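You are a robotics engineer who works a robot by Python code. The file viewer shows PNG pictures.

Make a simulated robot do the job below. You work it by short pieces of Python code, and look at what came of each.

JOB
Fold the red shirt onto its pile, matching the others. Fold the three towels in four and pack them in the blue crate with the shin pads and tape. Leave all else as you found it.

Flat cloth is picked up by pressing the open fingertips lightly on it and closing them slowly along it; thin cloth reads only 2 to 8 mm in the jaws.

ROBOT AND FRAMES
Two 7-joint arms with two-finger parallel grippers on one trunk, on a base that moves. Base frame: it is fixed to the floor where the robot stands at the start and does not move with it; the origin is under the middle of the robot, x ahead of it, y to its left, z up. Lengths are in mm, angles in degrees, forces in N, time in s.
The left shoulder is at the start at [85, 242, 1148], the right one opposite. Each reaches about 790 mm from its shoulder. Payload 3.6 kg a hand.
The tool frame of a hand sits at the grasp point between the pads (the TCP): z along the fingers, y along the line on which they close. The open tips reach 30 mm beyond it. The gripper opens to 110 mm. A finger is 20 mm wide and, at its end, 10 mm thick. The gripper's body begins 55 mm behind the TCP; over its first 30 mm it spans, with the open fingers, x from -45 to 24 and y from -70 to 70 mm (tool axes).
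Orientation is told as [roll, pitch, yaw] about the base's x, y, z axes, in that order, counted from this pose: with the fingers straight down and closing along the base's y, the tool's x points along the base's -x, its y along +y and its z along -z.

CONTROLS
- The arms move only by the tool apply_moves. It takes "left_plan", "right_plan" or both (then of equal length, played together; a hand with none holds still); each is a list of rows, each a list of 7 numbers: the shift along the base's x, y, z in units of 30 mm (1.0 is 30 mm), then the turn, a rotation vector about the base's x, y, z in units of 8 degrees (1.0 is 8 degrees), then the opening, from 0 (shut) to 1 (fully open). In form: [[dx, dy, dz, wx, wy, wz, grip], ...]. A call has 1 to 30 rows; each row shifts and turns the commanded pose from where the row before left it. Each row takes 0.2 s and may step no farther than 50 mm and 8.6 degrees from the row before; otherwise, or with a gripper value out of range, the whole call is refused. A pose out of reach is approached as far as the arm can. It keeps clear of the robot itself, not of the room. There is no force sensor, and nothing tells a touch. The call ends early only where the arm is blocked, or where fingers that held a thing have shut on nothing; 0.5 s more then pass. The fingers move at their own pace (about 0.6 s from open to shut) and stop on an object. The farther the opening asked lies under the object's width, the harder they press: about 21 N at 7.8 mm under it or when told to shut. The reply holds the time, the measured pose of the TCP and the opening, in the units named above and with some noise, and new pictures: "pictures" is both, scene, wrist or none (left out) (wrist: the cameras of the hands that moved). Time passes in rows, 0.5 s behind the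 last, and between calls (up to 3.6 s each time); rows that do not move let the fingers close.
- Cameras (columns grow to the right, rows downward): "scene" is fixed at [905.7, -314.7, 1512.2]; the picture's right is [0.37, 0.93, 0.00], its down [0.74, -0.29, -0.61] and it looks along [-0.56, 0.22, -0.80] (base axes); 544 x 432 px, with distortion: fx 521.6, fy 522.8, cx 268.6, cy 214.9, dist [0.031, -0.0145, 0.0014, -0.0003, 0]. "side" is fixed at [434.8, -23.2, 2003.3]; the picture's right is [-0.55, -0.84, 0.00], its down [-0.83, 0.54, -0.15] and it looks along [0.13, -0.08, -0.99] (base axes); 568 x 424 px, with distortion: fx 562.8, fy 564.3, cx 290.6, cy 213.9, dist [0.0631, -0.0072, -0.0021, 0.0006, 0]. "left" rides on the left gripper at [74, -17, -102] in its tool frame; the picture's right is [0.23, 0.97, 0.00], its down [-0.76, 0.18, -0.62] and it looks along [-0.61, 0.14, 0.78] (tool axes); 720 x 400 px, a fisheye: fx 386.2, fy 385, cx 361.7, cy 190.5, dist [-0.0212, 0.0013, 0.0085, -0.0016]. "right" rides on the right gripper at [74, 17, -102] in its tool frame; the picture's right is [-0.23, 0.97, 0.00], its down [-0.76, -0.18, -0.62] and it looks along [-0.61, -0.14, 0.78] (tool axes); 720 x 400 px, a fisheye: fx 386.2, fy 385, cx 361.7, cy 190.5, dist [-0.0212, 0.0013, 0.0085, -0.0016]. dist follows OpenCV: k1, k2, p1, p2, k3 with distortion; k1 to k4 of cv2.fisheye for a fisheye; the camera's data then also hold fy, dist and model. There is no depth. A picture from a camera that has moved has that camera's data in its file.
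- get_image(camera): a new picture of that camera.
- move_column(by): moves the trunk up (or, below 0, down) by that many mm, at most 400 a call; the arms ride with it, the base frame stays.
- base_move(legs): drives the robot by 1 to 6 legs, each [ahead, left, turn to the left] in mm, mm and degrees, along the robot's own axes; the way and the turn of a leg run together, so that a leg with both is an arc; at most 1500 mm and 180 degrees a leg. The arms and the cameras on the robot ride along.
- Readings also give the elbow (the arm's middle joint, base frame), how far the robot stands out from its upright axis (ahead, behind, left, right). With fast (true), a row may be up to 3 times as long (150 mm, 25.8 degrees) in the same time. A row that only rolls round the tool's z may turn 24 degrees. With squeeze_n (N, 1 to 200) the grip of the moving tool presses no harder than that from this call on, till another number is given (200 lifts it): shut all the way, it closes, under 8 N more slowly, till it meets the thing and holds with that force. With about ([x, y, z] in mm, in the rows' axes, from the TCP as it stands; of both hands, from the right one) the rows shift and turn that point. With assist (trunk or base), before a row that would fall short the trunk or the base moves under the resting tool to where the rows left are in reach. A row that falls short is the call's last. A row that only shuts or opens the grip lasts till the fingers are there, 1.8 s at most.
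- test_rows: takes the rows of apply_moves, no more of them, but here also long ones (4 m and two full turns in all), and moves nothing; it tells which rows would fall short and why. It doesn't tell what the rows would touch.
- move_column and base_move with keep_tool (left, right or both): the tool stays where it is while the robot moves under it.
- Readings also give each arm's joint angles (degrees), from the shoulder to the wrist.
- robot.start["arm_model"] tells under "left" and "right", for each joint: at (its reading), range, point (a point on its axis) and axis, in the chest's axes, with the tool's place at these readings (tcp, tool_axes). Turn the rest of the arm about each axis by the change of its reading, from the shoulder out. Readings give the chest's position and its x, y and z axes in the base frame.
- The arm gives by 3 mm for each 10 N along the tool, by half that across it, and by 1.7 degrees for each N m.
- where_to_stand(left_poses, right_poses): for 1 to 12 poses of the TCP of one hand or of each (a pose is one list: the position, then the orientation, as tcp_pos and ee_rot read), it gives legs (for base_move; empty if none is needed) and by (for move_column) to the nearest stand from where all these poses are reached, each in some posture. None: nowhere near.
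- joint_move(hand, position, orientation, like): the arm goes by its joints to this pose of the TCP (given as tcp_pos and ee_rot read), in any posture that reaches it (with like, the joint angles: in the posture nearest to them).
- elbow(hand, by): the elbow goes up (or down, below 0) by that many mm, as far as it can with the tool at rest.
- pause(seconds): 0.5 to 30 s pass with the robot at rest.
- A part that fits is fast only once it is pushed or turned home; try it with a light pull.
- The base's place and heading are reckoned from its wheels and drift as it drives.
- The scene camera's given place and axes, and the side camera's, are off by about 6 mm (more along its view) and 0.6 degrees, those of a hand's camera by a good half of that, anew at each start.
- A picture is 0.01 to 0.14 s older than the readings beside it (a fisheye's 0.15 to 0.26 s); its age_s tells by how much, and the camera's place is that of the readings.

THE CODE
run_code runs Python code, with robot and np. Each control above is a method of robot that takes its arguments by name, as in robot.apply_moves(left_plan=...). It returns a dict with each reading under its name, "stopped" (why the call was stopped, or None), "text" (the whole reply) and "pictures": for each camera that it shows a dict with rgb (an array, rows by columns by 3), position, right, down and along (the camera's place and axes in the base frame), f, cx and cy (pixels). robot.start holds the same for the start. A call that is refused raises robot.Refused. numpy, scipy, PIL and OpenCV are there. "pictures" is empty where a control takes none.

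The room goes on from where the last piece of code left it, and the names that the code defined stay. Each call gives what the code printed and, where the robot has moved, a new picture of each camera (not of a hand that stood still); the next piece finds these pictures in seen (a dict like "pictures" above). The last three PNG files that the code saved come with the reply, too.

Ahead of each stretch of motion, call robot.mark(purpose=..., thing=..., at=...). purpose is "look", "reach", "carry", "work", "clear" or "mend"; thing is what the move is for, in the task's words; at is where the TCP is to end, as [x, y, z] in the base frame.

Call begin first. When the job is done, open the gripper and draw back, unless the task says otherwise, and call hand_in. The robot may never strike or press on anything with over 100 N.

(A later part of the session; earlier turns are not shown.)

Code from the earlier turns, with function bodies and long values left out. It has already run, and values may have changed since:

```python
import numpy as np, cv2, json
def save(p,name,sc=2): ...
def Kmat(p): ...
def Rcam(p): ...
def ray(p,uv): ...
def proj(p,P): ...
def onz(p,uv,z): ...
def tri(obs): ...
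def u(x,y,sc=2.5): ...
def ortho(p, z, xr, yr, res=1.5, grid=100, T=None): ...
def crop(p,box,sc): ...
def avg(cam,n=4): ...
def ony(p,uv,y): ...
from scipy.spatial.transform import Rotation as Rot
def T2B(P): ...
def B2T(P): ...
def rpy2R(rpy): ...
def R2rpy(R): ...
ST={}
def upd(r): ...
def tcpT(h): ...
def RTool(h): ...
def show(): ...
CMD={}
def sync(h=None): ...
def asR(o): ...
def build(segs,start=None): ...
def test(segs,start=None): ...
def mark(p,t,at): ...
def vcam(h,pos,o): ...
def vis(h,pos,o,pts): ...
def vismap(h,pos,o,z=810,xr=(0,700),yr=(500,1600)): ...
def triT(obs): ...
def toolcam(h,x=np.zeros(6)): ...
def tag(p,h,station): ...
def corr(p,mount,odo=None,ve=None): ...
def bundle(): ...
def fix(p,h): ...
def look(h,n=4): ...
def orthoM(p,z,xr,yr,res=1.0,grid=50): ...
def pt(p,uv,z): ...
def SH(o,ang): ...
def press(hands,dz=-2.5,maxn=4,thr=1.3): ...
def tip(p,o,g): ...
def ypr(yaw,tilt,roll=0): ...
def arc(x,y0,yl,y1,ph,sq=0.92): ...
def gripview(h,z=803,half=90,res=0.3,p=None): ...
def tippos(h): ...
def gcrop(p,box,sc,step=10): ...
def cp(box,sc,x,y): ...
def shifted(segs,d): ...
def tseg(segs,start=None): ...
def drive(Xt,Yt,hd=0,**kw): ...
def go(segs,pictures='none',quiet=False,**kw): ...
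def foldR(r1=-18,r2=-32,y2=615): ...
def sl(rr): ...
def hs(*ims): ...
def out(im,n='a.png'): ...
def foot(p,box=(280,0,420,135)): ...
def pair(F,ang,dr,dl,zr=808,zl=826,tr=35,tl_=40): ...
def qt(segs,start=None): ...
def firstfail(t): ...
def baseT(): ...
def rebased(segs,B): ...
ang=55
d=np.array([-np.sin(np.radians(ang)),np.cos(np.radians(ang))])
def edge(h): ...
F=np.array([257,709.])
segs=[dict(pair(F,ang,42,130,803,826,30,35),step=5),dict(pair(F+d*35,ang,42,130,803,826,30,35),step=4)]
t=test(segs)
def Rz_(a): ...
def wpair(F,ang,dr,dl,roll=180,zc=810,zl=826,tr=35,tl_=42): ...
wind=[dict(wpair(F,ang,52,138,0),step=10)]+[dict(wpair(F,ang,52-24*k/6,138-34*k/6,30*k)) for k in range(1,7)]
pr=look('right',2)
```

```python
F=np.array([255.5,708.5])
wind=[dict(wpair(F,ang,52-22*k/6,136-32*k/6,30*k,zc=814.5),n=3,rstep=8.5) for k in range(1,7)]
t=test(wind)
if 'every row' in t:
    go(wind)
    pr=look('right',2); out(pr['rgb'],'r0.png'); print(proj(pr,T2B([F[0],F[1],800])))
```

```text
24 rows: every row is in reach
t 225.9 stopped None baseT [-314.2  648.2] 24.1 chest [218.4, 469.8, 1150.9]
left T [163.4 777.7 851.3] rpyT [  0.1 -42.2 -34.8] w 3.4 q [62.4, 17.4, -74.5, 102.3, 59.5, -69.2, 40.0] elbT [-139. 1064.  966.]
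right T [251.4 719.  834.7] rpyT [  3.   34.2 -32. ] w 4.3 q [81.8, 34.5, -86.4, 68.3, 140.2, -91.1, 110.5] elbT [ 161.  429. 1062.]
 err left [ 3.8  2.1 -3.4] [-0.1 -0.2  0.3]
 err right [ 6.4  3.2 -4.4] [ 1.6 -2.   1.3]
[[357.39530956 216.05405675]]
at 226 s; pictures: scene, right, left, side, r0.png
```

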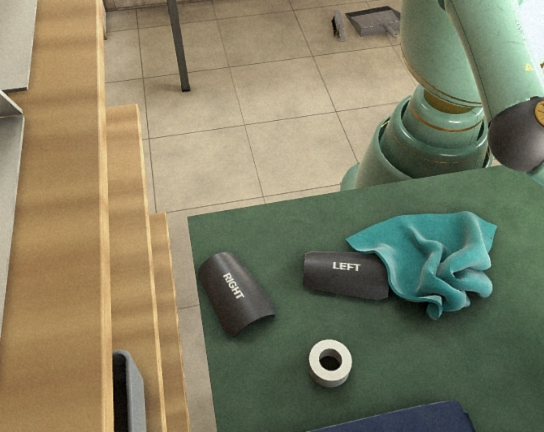

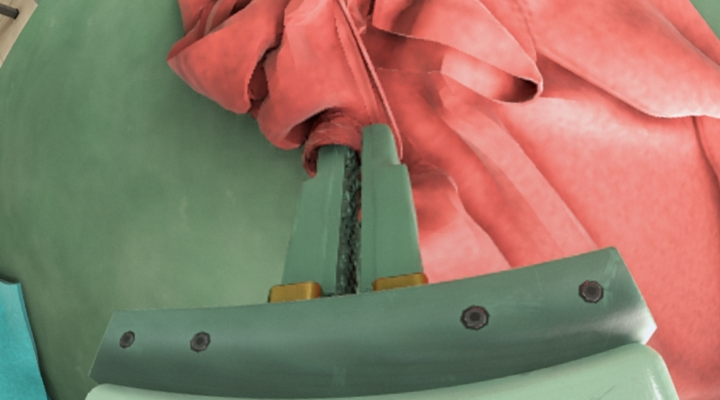

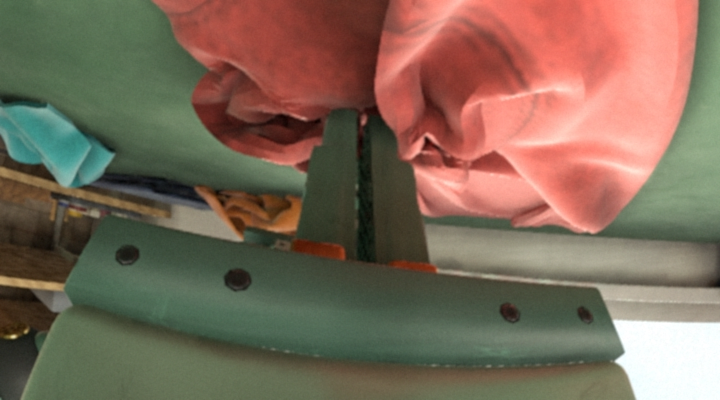

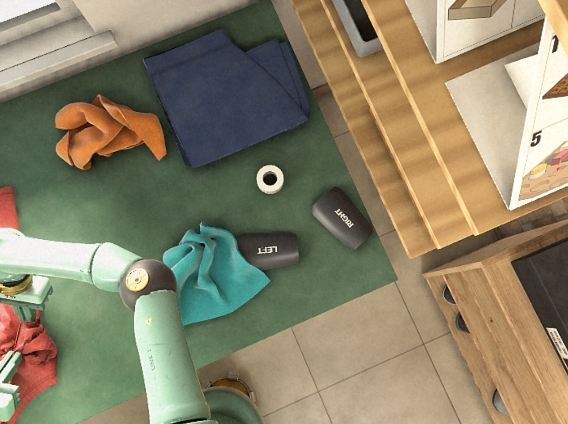

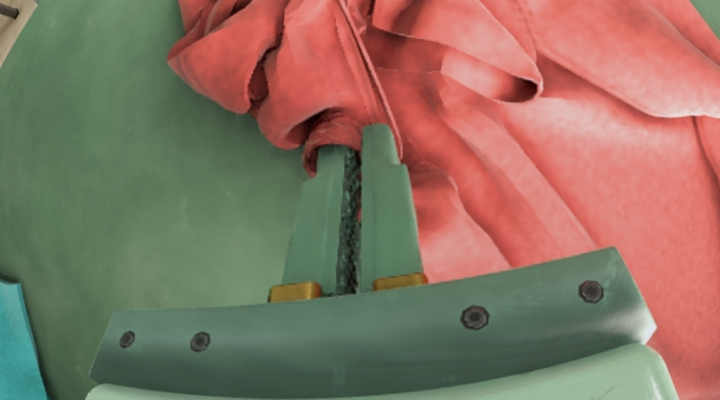

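```python
mark('mend','red shirt, snagged sleeve',wpair(F+d*200,ang,30,104,zc=814.5)['right'][0])
for k in (20,35,50):
    go([dict(wpair(F+d*k,ang,30,104,zc=814.5),step=4)],quiet=True)
    er=tcpT('right')-CMD['right'][0]; el=tcpT('left')-CMD['left'][0]
    print(k,baseT().round(1),'R',er.round(1),round(-er[:2]@d,1),ST['right_gripper_width'],'L',el.round(1),round(-el[:2]@d,1),ST['left_gripper_width'])
    if -er[:2]@d-el[:2]@d>55: break
```

```text
20 [-314.   640.7   25.1] R [16.6 -4.1 -4.4] 15.9 4.3 L [ 7.2 -2.2 -4.5] 7.2 3.4
35 [-313.4  646.5   24.1] R [13.8 -7.  -4.5] 15.3 4.3 L [ 5.8 -2.  -4.2] 5.9 3.4
50 [-315.7  648.6   24.3] R [15.2 -9.5 -4.2] 17.9 4.6 L [ 6.1 -3.4 -3.4] 6.9 3.1
at 230 s; pictures: scene, right, left, side
```

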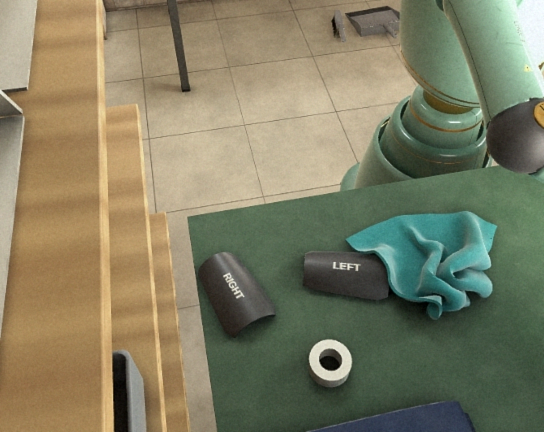

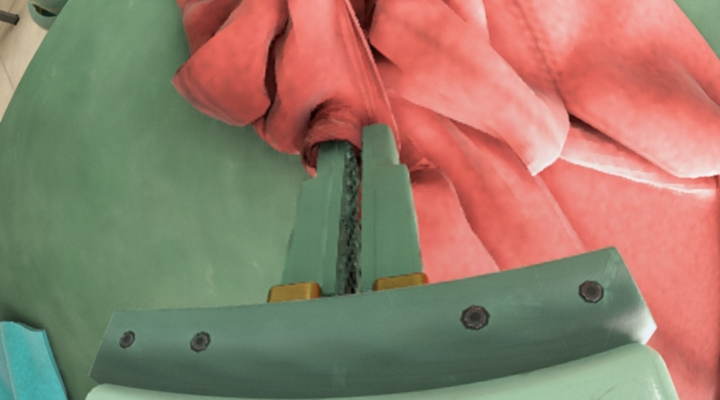

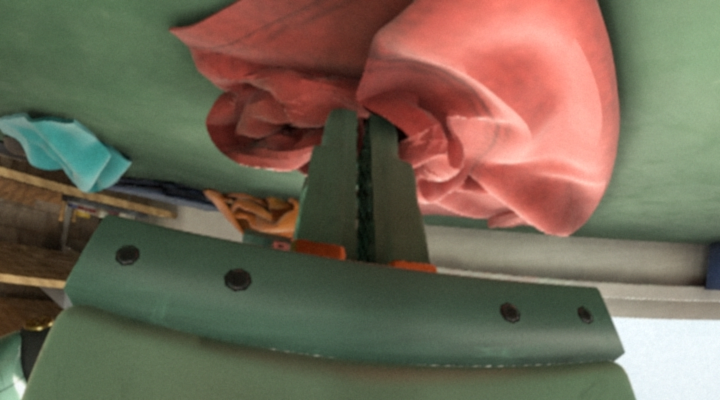

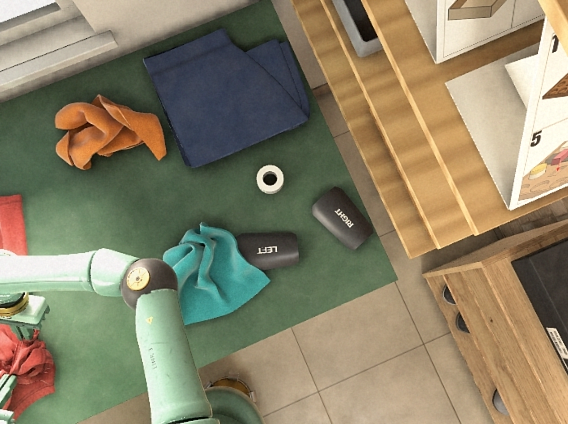

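```python
def drag(ks,step=6,lim=45,dl=104):
    for k in ks:
        sg=[dict(wpair(F+d*k,ang,30,dl,zc=814.5),step=step)]
        t=qt(sg)
        if 'every row' not in t: print(k,t); break
        go(sg,quiet=True)
        er=tcpT('right')-CMD['right'][0]; el=tcpT('left')-CMD['left'][0]
        print(k,baseT().round(1),'R',er.round(1),round(-er[:2]@d,1),ST['right_gripper_width'],'L',el.round(1),round(-el[:2]@d,1),ST['left_gripper_width'])
        if -er[:2]@d-el[:2]@d>lim: break
drag((110,170))
```

```text
110 [-315.7  648.7   24.3] R [ 14.1 -11.5  -4.5] 18.1 4.6 L [ 5.6 -4.4 -2.9] 7.1 3.1
EXTRA {'stopped in row 3 (right hand)': 'the arm was blocked; the commanded pose is now the measured one'}
STOPPED stopped in row 3 (right hand): the arm was blocked; the commanded pose is now the measured one
t 233.2 stopped stopped in row 3 (right hand): the arm was blocked; the commanded pose is now the measured one baseT [-315.   648.3] 24.3 chest [214.3, 469.1, 1151.5]
left T [ 70.5 838.5 850.8] rpyT [  0.5 -43.1 -34.9] w 3.1 q [55.7, 36.4, -73.3, 123.0, 56.5, -67.9, 41.7] elbT [-227. 1132.  966.]
right T [162.2 772.2 834.9] rpyT [  3.   31.6 -30.1] w 4.3 q [81.9, 32.1, -89.8, 85.7, 128.5, -80.2, 124.1] elbT [ 160.  443. 1059.]
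Traceback (most recent call last):
  File "code106", line 10, in <module>
    drag((110,170))
    ~~~~^^^^^^^^^^^
  File "code106", line 6, in drag
    go(sg,quiet=True)
    ~~^^^^^^^^^^^^^^^
  File "code48", line 14, in go
    show(); raise RuntimeError('stopped')
            ^^^^^^^^^^^^^^^^^^^^^^^^^^^^^
RuntimeError: stopped
at 233 s; pictures: scene, right, left, side
```

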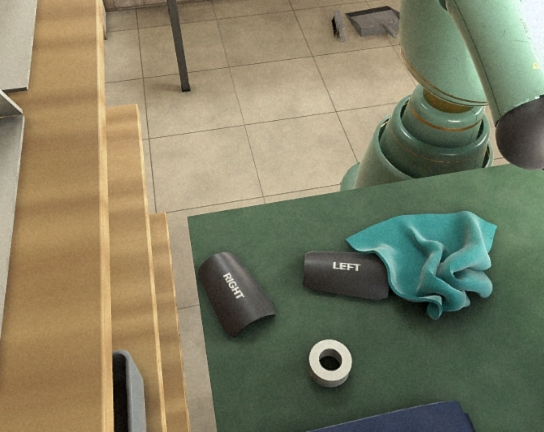

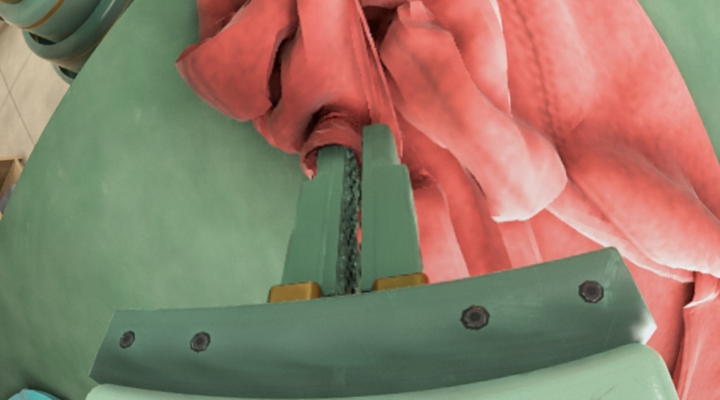

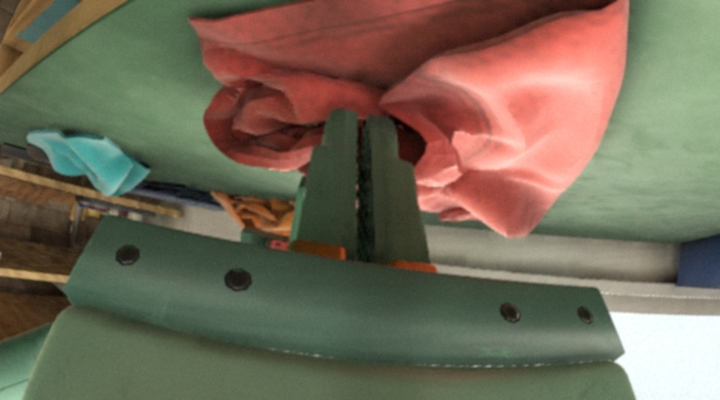

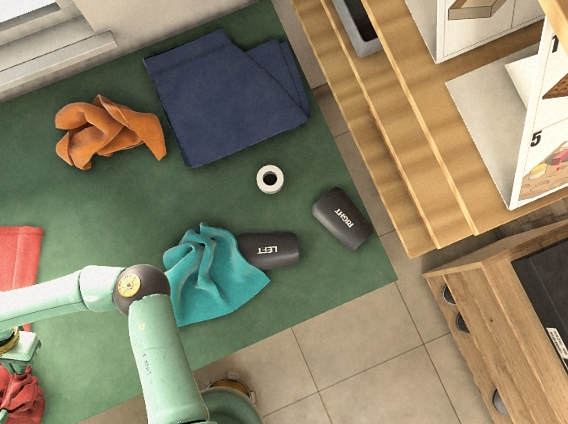

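```python
sync()
drag((125,170,215),step=4,dl=110)
```

```text
125 [-312.7  649.9   24.2] R [ 15.3 -12.1  -4.6] 19.5 4.6 L [ 4.6 -3.3 -0.4] 5.7 1.9
EXTRA {'stopped in row 4 (right hand)': 'the arm was blocked; the commanded pose is now the measured one'}
STOPPED stopped in row 4 (right hand): the arm was blocked; the commanded pose is now the measured one
t 236.4 stopped stopped in row 4 (right hand): the arm was blocked; the commanded pose is now the measured one baseT [-313.3  650.2] 24.3 chest [215.0, 468.4, 1151.5]
left T [ 53.3 851.  852.4] rpyT [  0.4 -42.8 -35. ] w 1.9 q [54.7, 40.6, -72.9, 126.6, 56.7, -67.1, 41.2] elbT [-244. 1144.  972.]
right T [152.6 778.6 834.6] rpyT [  1.9  31.6 -32.2] w 4.3 q [82.2, 31.3, -90.6, 87.1, 127.3, -78.8, 127.5] elbT [ 160.  447. 1060.]
Traceback (most recent call last):
  File "code107", line 2, in <module>
    drag((125,170,215),step=4,dl=110)
    ~~~~^^^^^^^^^^^^^^^^^^^^^^^^^^^^^
  File "code106", line 6, in drag
    go(sg,quiet=True)
    ~~^^^^^^^^^^^^^^^
  File "code48", line 14, in go
    show(); raise RuntimeError('stopped')
            ^^^^^^^^^^^^^^^^^^^^^^^^^^^^^
RuntimeError: stopped
at 236 s; pictures: scene, right, left, side
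```

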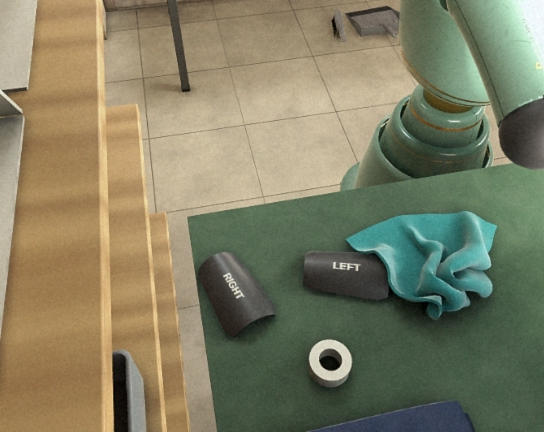

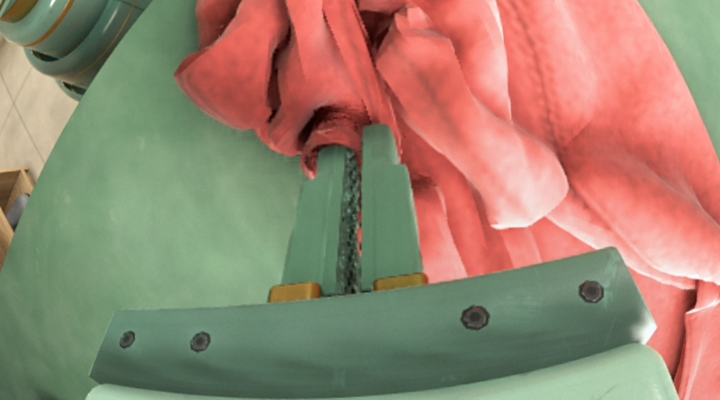

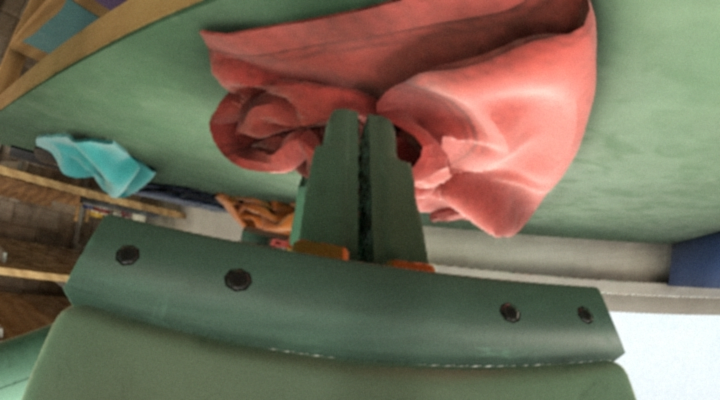

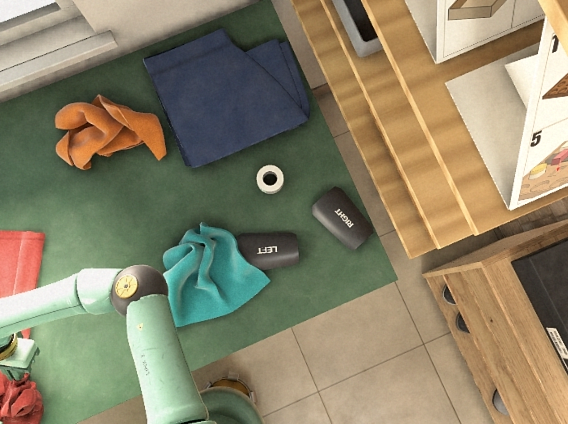

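```python
sync()
for tl,zl in ((42,826),(32,822),(25,818),(50,826)):
    sg=[wpair(F+d*127,ang,30,108,zc=811,zl=824)]+[wpair(F+d*k,ang,30,108,zc=811,tl_=42+(tl-42)*min(1,(k-127)/150),zl=zl) for k in (170,220,270,290,305,320,335,350)]
    print(tl,qt(sg)[:160])
```

```text
42 left hand would fall short: row 5, 6, 8 (row 5: joint 4 at its end (1 is at the shoulder); short by 11.0 mm and 0.0 degrees; the last pose is in reach with the 
32 left hand would fall short: row 5, 6, 7, 8, 9 (row 5: joint 4 at its end (1 is at the shoulder); short by 11.0 mm and 0.0 degrees; the last pose is in reach wit
25 left hand would fall short: row 6, 7, 8, 9 (row 6: joint 4 at its end (1 is at the shoulder); short by 12.0 mm and 0.0 degrees; the last pose is in reach with t
50 every row is in reach
at 236 s; pictures: scene, side
```

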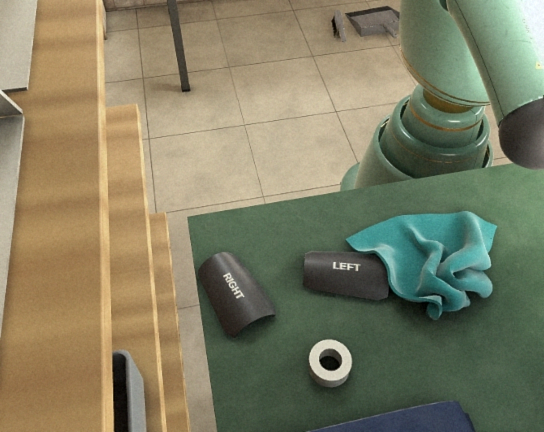

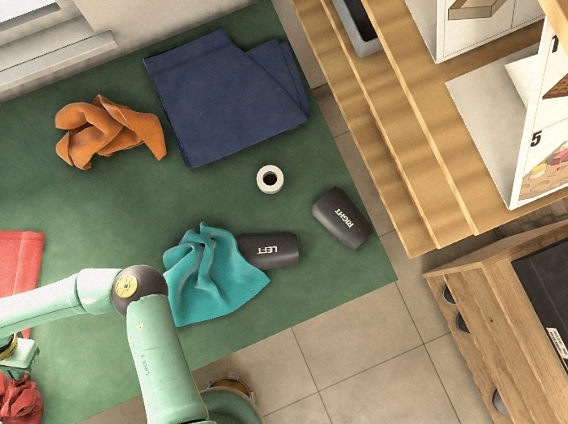

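```python
sg=[dict(wpair(F+d*127,ang,30,108,zc=811,zl=824),step=8),dict(wpair(F+d*277,ang,30,108,zc=811,tl_=50,zl=824),step=7.5),dict(wpair(F+d*337,ang,30,108,zc=811,tl_=50,zl=824),step=7.5)]
t=test(sg)
if 'every row' in t:
    mark('mend','red shirt, snagged sleeve',sg[-1]['right'][0]); go(sg)
```

```text
31 rows: every row is in reach
EXTRA {'stopped in row 6 (right hand)': 'the arm was blocked; the commanded pose is now the measured one'}
STOPPED stopped in row 6 (right hand): the arm was blocked; the commanded pose is now the measured one
t 237.8 stopped stopped in row 6 (right hand): the arm was blocked; the commanded pose is now the measured one baseT [-312.9  650. ] 24.3 chest [214.6, 468.6, 1151.5]
left T [ 47.1 855.3 851.7] rpyT [  0.5 -43.3 -35.1] w 1.9 q [53.7, 42.3, -72.6, 127.7, 55.8, -65.9, 40.7] elbT [-253. 1148.  972.]
right T [145.9 783.8 834.8] rpyT [  1.7  31.5 -32.7] w 4.3 q [82.3, 30.5, -90.9, 87.7, 126.4, -78.0, 129.1] elbT [ 161.  450. 1059.]
Traceback (most recent call last):
  File "code109", line 4, in <module>
    mark('mend','red shirt, snagged sleeve',sg[-1]['right'][0]); go(sg)
                                                                 ~~^^^^
  File "code48", line 14, in go
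    show(); raise RuntimeError('stopped')
            ^^^^^^^^^^^^^^^^^^^^^^^^^^^^^
RuntimeError: stopped
at 238 s; pictures: scene, right, left, side
```

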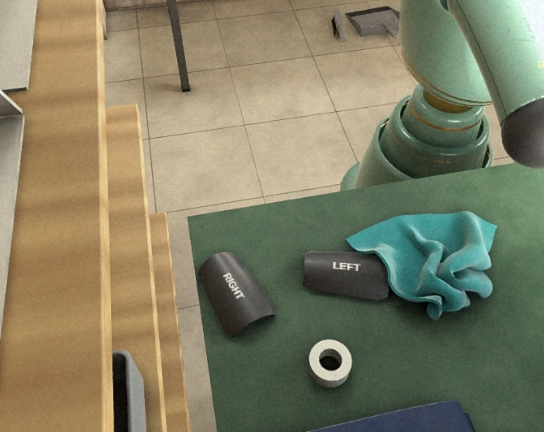

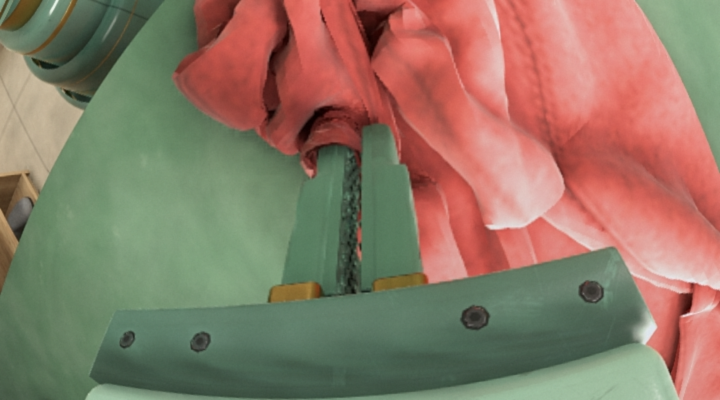

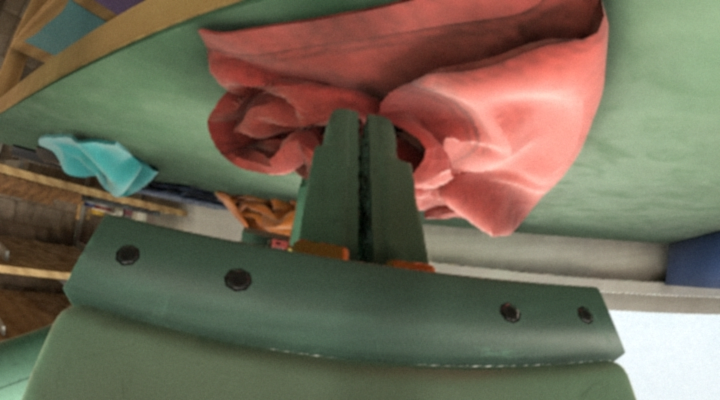

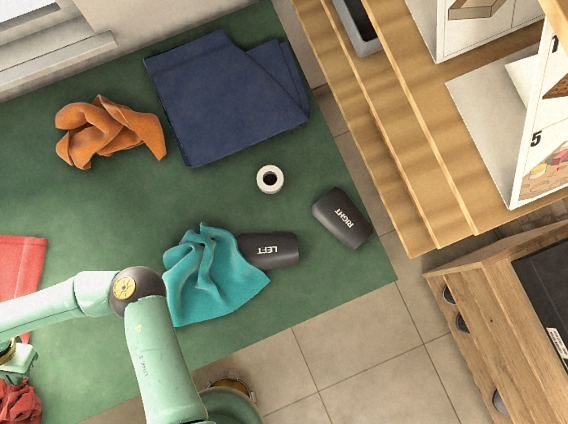

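```python
sync()
Ff=F+d*122
un=[dict(wpair(Ff,ang,26+24*k/6,114+28*k/6,180-30*k,zc=814+k*0.5,tr=32+k*0.5,zl=826+k),n=2,rstep=8.5) for k in range(1,7)]
t=test(un)
if 'every row' in t:
    mark('mend','red shirt, snagged sleeve',un[-1]['right'][0]); go(un)
    pr=look('right',2); print(foot(pr,(290,0,420,135)),edge('right'),edge('left'))
```

```text
24 rows: every row is in reach
t 242.9 stopped None baseT [-312.3  649.6] 24.2 chest [213.0, 469.1, 1151.4]
left T [ 26.3 866.9 861. ] rpyT [ -0.4 -41.9 -34.9] w 1.9 q [54.4, 46.5, -72.3, 131.9, 59.3, -67.3, 41.2] elbT [-266. 1161.  985.]
right T [124.8 799.1 844.1] rpyT [  1.3 -34.6 143.2] w 2.4 q [62.2, 24.1, -61.1, 88.4, 119.0, -102.6, -34.0] elbT [123. 464. 977.]
 err left [-2.2 -0.5  0.3] [-0.2  0.3 -0.2]
 err right [-3.9  1.9  2.5] [-1.1  0.3 -1.1]
(array([307.1,  -0.5]), array([160.4, 771.1, 800. ])) [116.97730271 804.12255849 814.01774939] [ 36.85259482 859.34916483 832.32678849]
at 243 s; pictures: scene, right, left, side
```

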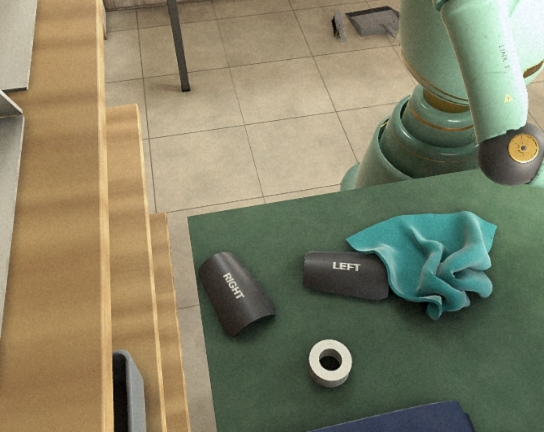

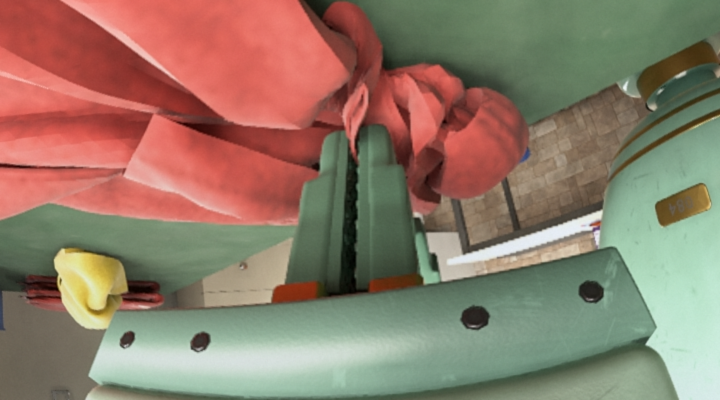

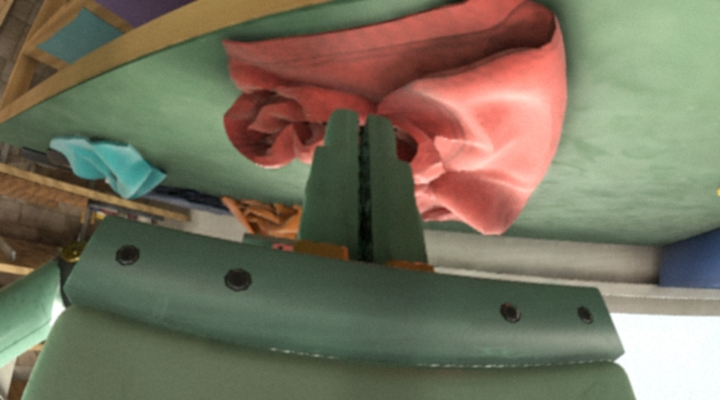

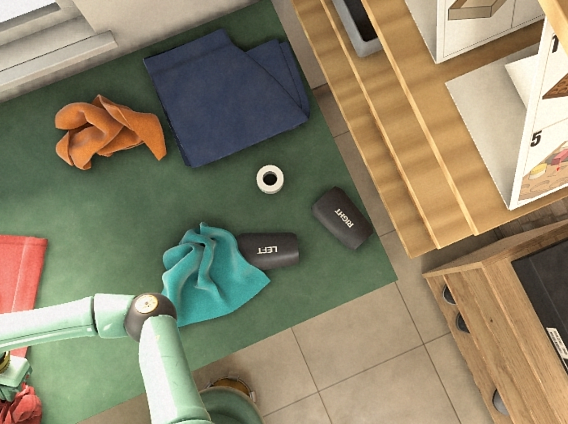

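```python
pr=look('right',4); pl=look('left',4)
out(gcrop(pr,(240,0,540,230),3,20),'a.png'); out(gcrop(pl,(200,0,580,250),2.5,20),'b.png')
for uv in [(340,2),(325,14),(360,8),(382,50)]: print(uv,pt(pr,uv,800).round(1))
print(proj(pr,T2B(edge('left'))),proj(pl,T2B(edge('right'))),proj(pl,T2B([155,770,800])))
```

```text
(340, 2) [152.2 767.  800. ]
(325, 14) [152.6 773.  800. ]
(360, 8) [146.  765.6 800. ]
(382, 50) [126.5 775.9 800. ]
[[394.94721969 225.70832358]] [[342.00116641 137.93856141]] [[328.81153411 137.70895659]]
at 243 s; pictures: a.png, b.png
```

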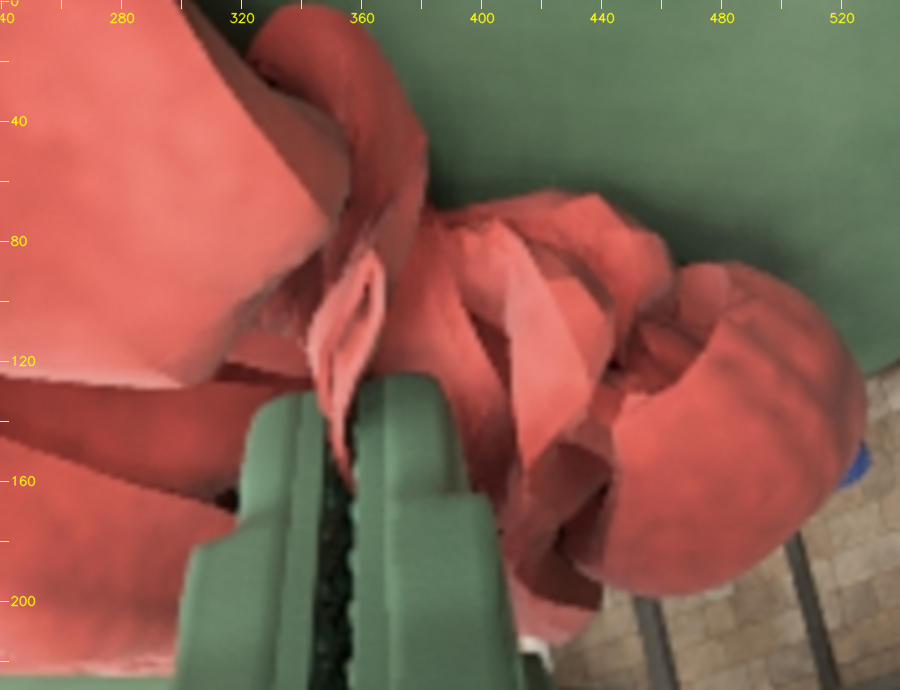

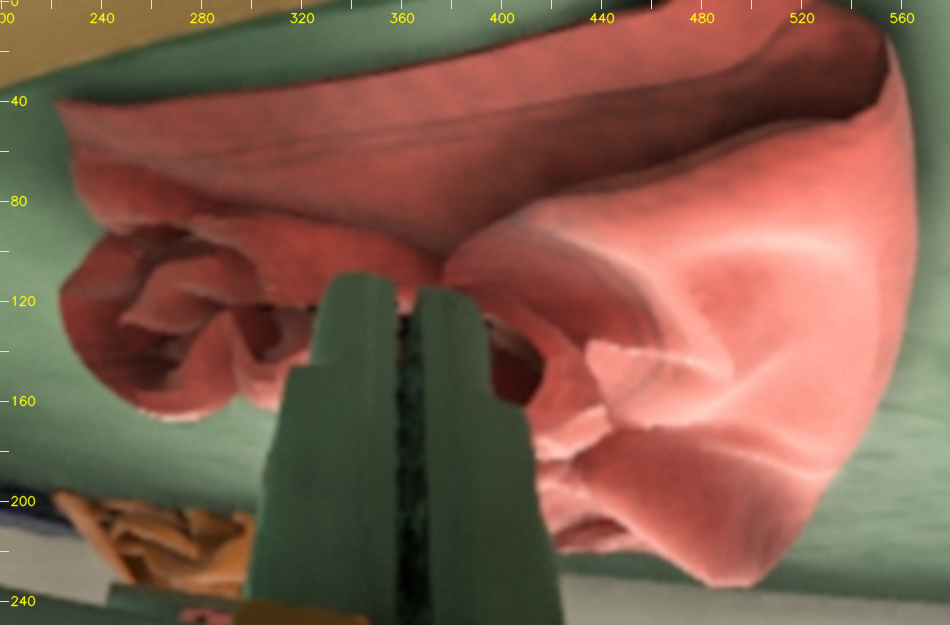

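```python
sync()
sg=[dict(left=(tcpT('left')+[-8,6,8],None,0.4),n=2),dict(left=tip([25,905,915],ypr(-35,8),0.55),step=30)]
t=test(sg)
if 'every row' in t:
    mark('mend','red shirt',[60,880,850]); go(sg)
    pl2=look('left',4); pr2=look('right',2)
    out(gcrop(pl2,(120,0,620,260),2,20),'a.png'); out(orthoM(pl2,820,(-20,320),(720,1020),0.5,20),'b.png')
```

```text
7 rows: every row is in reach
t 244.9 stopped None baseT [-312.3  649.6] 24.2 chest [212.7, 469.5, 1151.7]
left T [ 24.  906.3 946.4] rpyT [ -0.1  -7.6 -35. ] w 60.0 q [90.7, 36.4, -81.8, 122.6, 116.1, -108.5, 60.9] elbT [-160. 1158. 1107.]
right T [125.2 799.2 843.6] rpyT [  1.2 -34.7 143.1] w 2.4 q [62.0, 24.2, -60.9, 88.3, 118.9, -102.4, -34.3] elbT [123. 463. 976.]
 err left [-1.8  1.9  1. ] [ 0.1  0.4 -0. ]
at 245 s; pictures: scene, left, side, a.png, b.png
```

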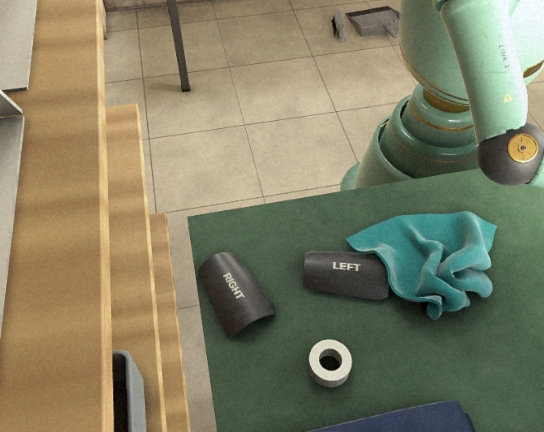

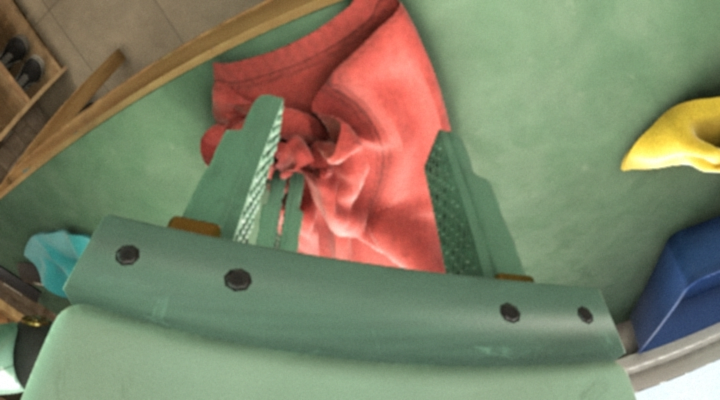

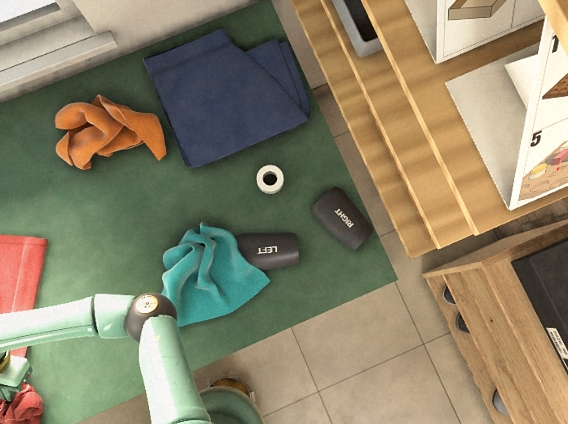

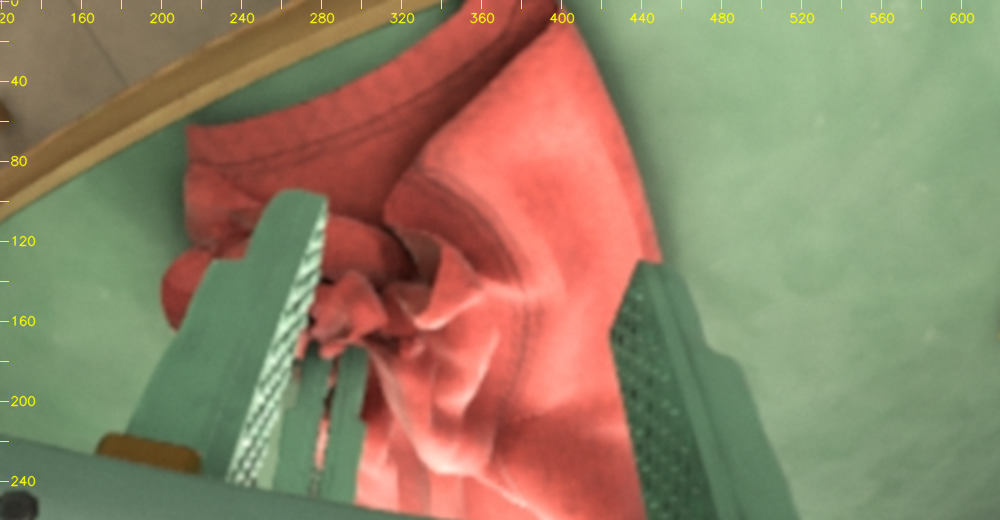

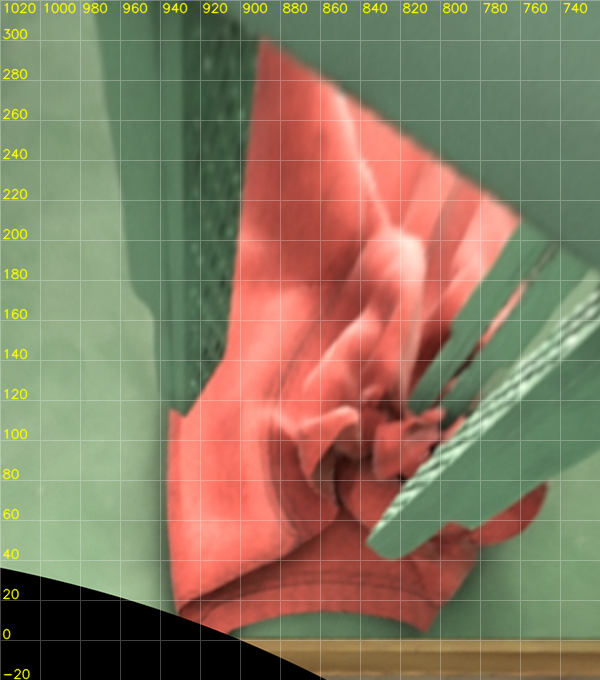

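```python
for a,b in [((222,40),(212,62)),((377,105),(311,108)),((434,137),(358,146)),((229,62),(213,82)),((510,1),(375,2))]:
    print(a,b,triT([(pl,a),(pl2,b)]))
for uv in [(260,53),(300,38),(330,20),(260,80),(300,65)]: print(uv,pt(pl2,uv,803).round(1),pt(pl2,uv,820).round(1))
for uv in [(200,70),(250,45),(300,20),(150,105)]: print('edge',pt(pl2,uv,800).round(1))
```

```text
(222, 40) (212, 62) (array([  7.8, 799.3, 806.7]), [0.7, 0.7])
(377, 105) (311, 108) (array([ 65.7, 849.8, 816.1]), [0.1, 0.1])
(434, 137) (358, 146) (array([109.3, 866.5, 815.8]), [0.4, 0.4])
(229, 62) (213, 82) (array([ 20.8, 792.9, 810. ]), [0.8, 0.8])
(510, 1) (375, 2) (array([ 14.3, 916. , 803.1]), [0.3, 0.3])
(260, 53) [ 17.9 832.1 803. ] [ 12.5 840.1 820. ]
(300, 38) [ 19.4 862.3 803. ] [ 13.8 868.1 820. ]
(330, 20) [ 15.4 885.6 803. ] [ 10.1 889.7 820. ]
(260, 80) [ 36.8 821.2 803. ] [ 29.9 830.  820. ]
(300, 65) [ 37.7 853.1 803. ] [ 30.8 859.6 820. ]
edge [ 10.4 782.1 800. ]
edge [ 10.4 827.4 800. ]
edge [  8.5 867.1 800. ]
edge [ 15.9 721.2 800. ]
at 245 s; pictures: none, as the robot has not moved
```

```python
P=np.array([37,840.]); R=ypr(-35,10)
sg=[dict(left=tip([*P,830],R,44/110),step=35),dict(left=tip([*P,803],R,44/110),step=12)]
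t=test(sg)
if 'every row' in t:
    mark('mend','red shirt',tip([*P,803],R,0)[0]); go(sg); print(edge('left'))
```

```text
7 rows: every row is in reach
t 246.6 stopped None baseT [-312.3  649.6] 24.2 chest [212.8, 469.2, 1151.7]
left T [ 35.9 840.3 834.6] rpyT [ -0.1  -9.5 -35. ] w 44.2 q [75.7, 25.3, -88.0, 115.4, 92.3, -100.3, 61.4] elbT [-135. 1109. 1026.]
right T [125.3 798.9 843.6] rpyT [  1.2 -34.8 143.1] w 2.4 q [62.0, 24.3, -60.9, 88.3, 118.9, -102.4, -34.3] elbT [123. 463. 976.]
 err left [-2.2  1.   0.9] [ 0.2  0.5 -0. ]
[ 34.82453544 840.94379193 803.97632996]
at 247 s; pictures: scene, left, side
```

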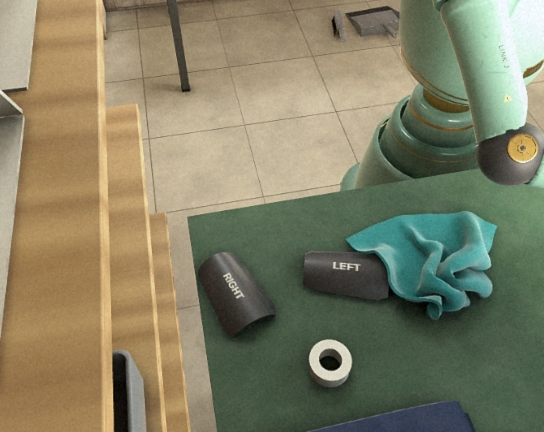

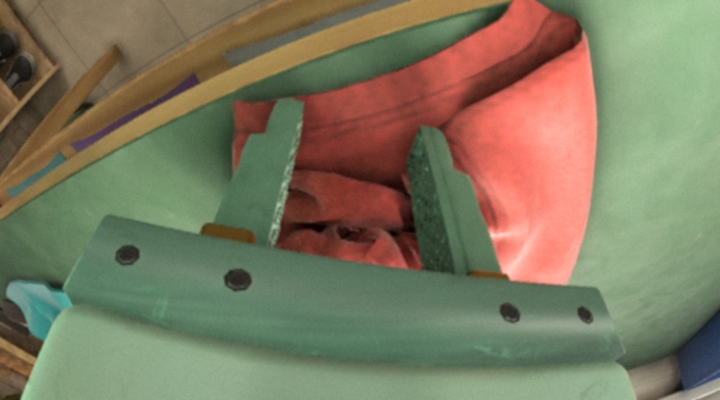

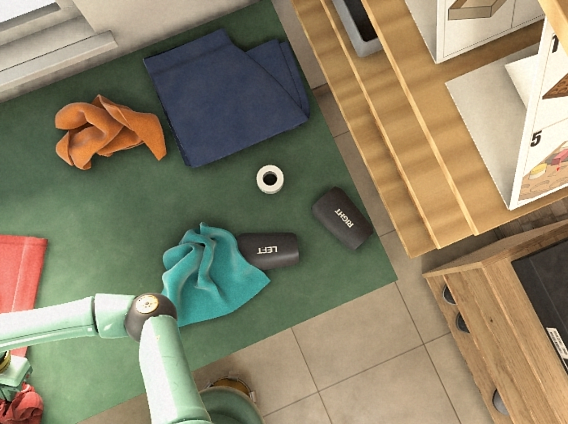

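```python
P=np.array([43,840.])
go([dict(left=tip([*P,802.5],R,44/110),n=1),dict(left=tip([*P,800],R,44/110),n=1),dict(left=tip([*P,800],R,0),n=6),dict(left=tip([*P,800],R,0),n=1)])
print(edge('left'))
```

```text
t 249.8 stopped None baseT [-312.3  649.6] 24.2 chest [213.0, 469.3, 1150.9]
left T [ 42.8 840.8 833.9] rpyT [  0.   -9.7 -34.9] w 2.4 q [75.0, 24.7, -86.8, 114.0, 92.3, -101.1, 60.6] elbT [-134. 1106. 1022.]
right T [125.1 798.8 843.7] rpyT [  1.1 -34.8 143.1] w 2.4 q [62.1, 24.3, -60.9, 88.4, 119.0, -102.5, -34.2] elbT [123. 463. 976.]
 err left [-1.3  1.5  3.2] [0.2 0.2 0.1]
[ 41.75289026 841.49424156 803.25012643]
at 250 s; pictures: scene, left, side
```

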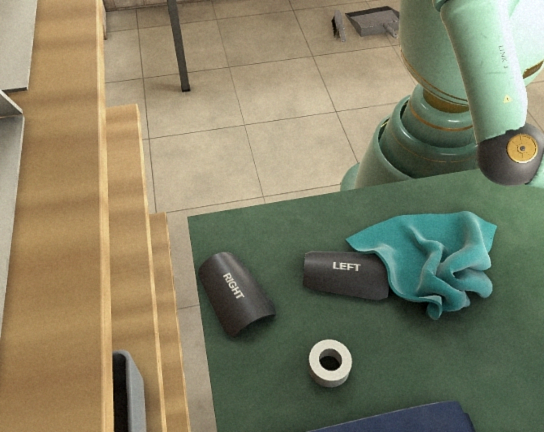

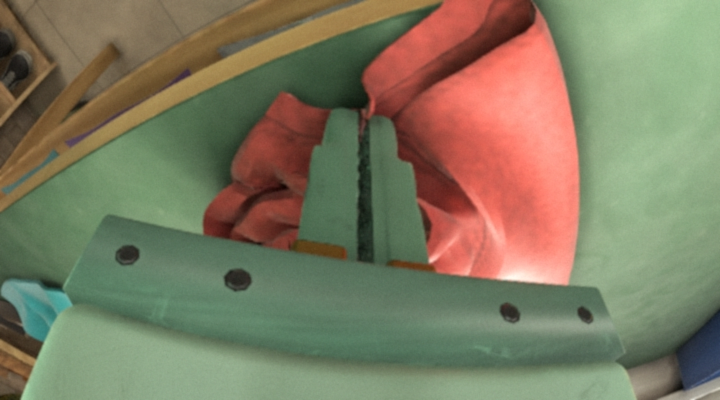

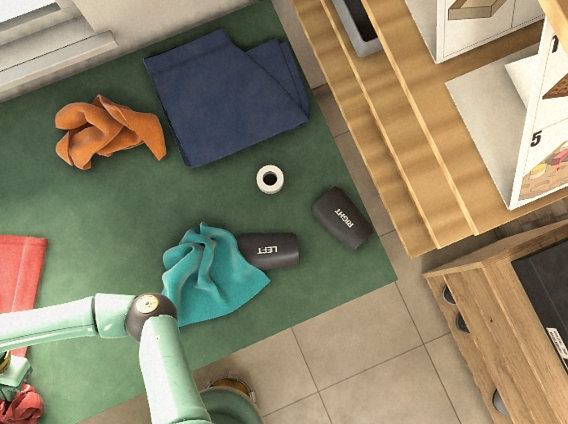

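```python
Ff=np.array([152,767.]); d3=np.array([*d,0])
def w2(F,dr,dl,rr=0,rl=0,zr=817,zl=812,tr=35,tl=0,ang=55):
    dd=np.array([-np.sin(np.radians(ang)),np.cos(np.radians(ang)),0]); F3=np.array([F[0],F[1],0.])
    Rr=ypr(90+ang,tr)@Rz_(rr); Rl=ypr(-90+ang,tl)@Rz_(rl)
    return dict(right=(F3+dd*dr+[0,0,zr]-30*Rr[:,2],Rr,0),left=(F3+dd*dl+[0,0,zl]-30*Rl[:,2],Rl,0))
for B in [(-420,724,24),(-460,753,24),(-480,700,30),(-500,730,28),(-470,660,32)]:
    sg=[w2(Ff,52,140,zl=830,tl=10),w2(Ff,52,280)]+[w2(Ff,52,280-10*k,rl=60*k) for k in (1,2,3)]+[w2(Ff+d*k,55,255,rl=180) for k in range(25,230,25)]
    t=qt(rebased(sg,B)); print(B,firstfail(t),t[t.find('(row'):][:70])
```

```text
(-420, 724, 24) (14, 'left') (row 14: joint 4 at its end (1 is at the shoulder); short by 6.0 mm an
(-460, 753, 24) None h
(-480, 700, 30) None h
(-500, 730, 28) None h
(-470, 660, 32) None h
at 250 s; pictures: scene, side
```

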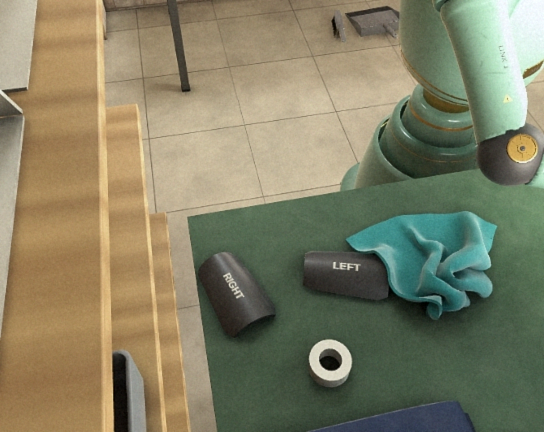

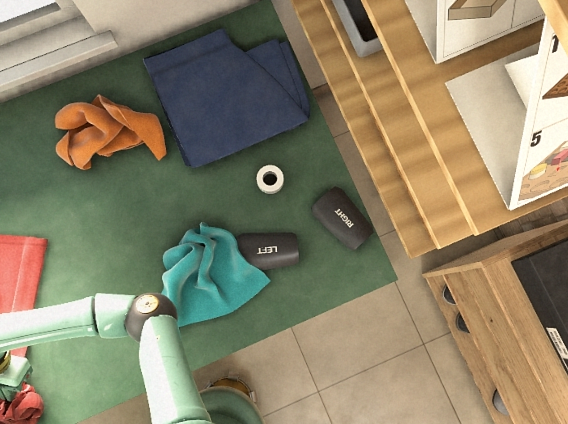

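```python
psn=look('scene',1)
for uv in [(375,33),(337,40),(460,20),(185,90)]: print(uv,pt(psn,uv,0).round(0))
sg=[dict(left=w2(Ff,52,138,zl=828,tl=10)['left'],step=12),dict(left=w2(Ff,52,215,zl=830,tl=0)['left'],step=20)]
t=test(sg)
if 'every row' in t:
    mark('mend','red shirt',sg[-1]['left'][0]); go(sg)
```

```text
(375, 33) [-1571.  1000.     0.]
(337, 40) [-1554.   800.     0.]
(460, 20) [-1588.  1455.     0.]
(185, 90) [-1330.    33.     0.]
7 rows: every row is in reach
t 251.7 stopped None baseT [-312.3  649.6] 24.2 chest [213.4, 469.3, 1150.9]
left T [-25.7 891.3 861.4] rpyT [ -0.1   0.1 -35. ] w 2.4 q [83.1, 34.4, -91.7, 126.2, 106.6, -108.5, 67.7] elbT [-160. 1148. 1065.]
right T [125.5 798.9 843.5] rpyT [  1.2 -34.8 143.1] w 2.4 q [62.1, 24.3, -60.9, 88.4, 119.0, -102.5, -34.1] elbT [123. 463. 976.]
 err left [-1.6  1.   1.4] [-0.   0.1  0. ]
at 252 s; pictures: scene, left, side
```

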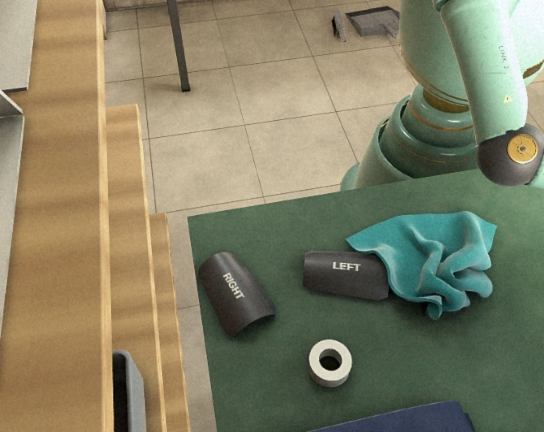

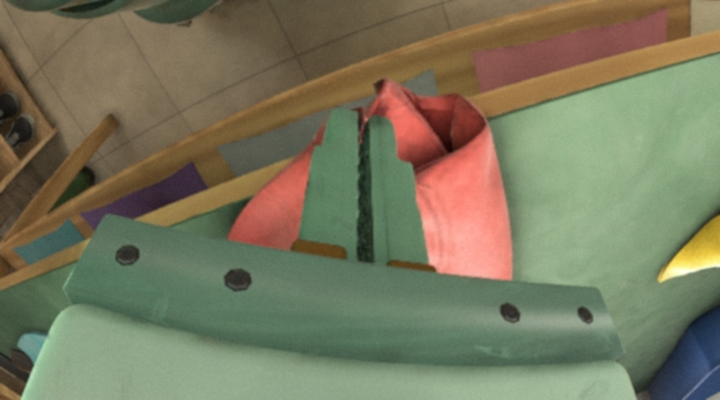

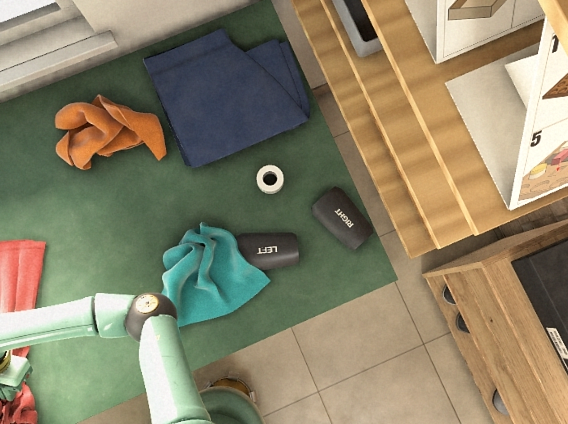

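```python
mark('mend','red shirt',w2(Ff,52,285,zl=830)['left'][0])
drive(-475,715,28,keep_tool='both')
for dl in (255,270,285,300,315):
    go([dict(left=w2(Ff,52,dl,zl=832)['left'],step=15)],quiet=True)
    el=tcpT('left')-CMD['left'][0]; er=tcpT('right')-CMD['right'][0]
    print(dl,el.round(1),round(-el[:2]@d,1),ST['left_gripper_width'],er.round(1),ST['right_gripper_width'])
    if -el[:2]@d>2.0 or er[:2]@d>3: break
pr=look('right',2)
out(pr['rgb'],'r.png')
```

```text
t 256.0 stopped None baseT [-480.   713.2] 28.0 chest [61.7, 565.2, 1151.9]
left T [-27.3 891.5 861. ] rpyT [  0.1   0.5 -34.7] w 2.4 q [84.0, 1.0, -86.5, 77.3, 108.6, -109.5, 48.4] elbT [-240. 1085. 1062.]
right T [124.6 799.5 843.5] rpyT [  1.3 -34.6 143.2] w 2.4 q [70.3, 27.8, -54.5, 54.0, 130.4, -116.7, -57.2] elbT [  -6.  548. 1019.]
255 [ 0.7 -0.4 -0.1] 0.8 2.4 [ 0.1 -0.2 -0.4] 2.4
270 [ 1.1 -0.9  0. ] 1.4 2.4 [ 0.5 -0.1  0. ] 2.4
285 [ 1.2  0.2 -0.5] 0.8 2.4 [ 0.4 -0.   0. ] 2.4
300 [ 1.6 -1.   0.3] 1.9 2.4 [ 0.5 -0.1  0. ] 2.4
315 [ 2.8 -2.  -0.2] 3.5 2.4 [ 0.9 -0.6 -0.1] 2.4
at 260 s; pictures: scene, left, side, r.png
```

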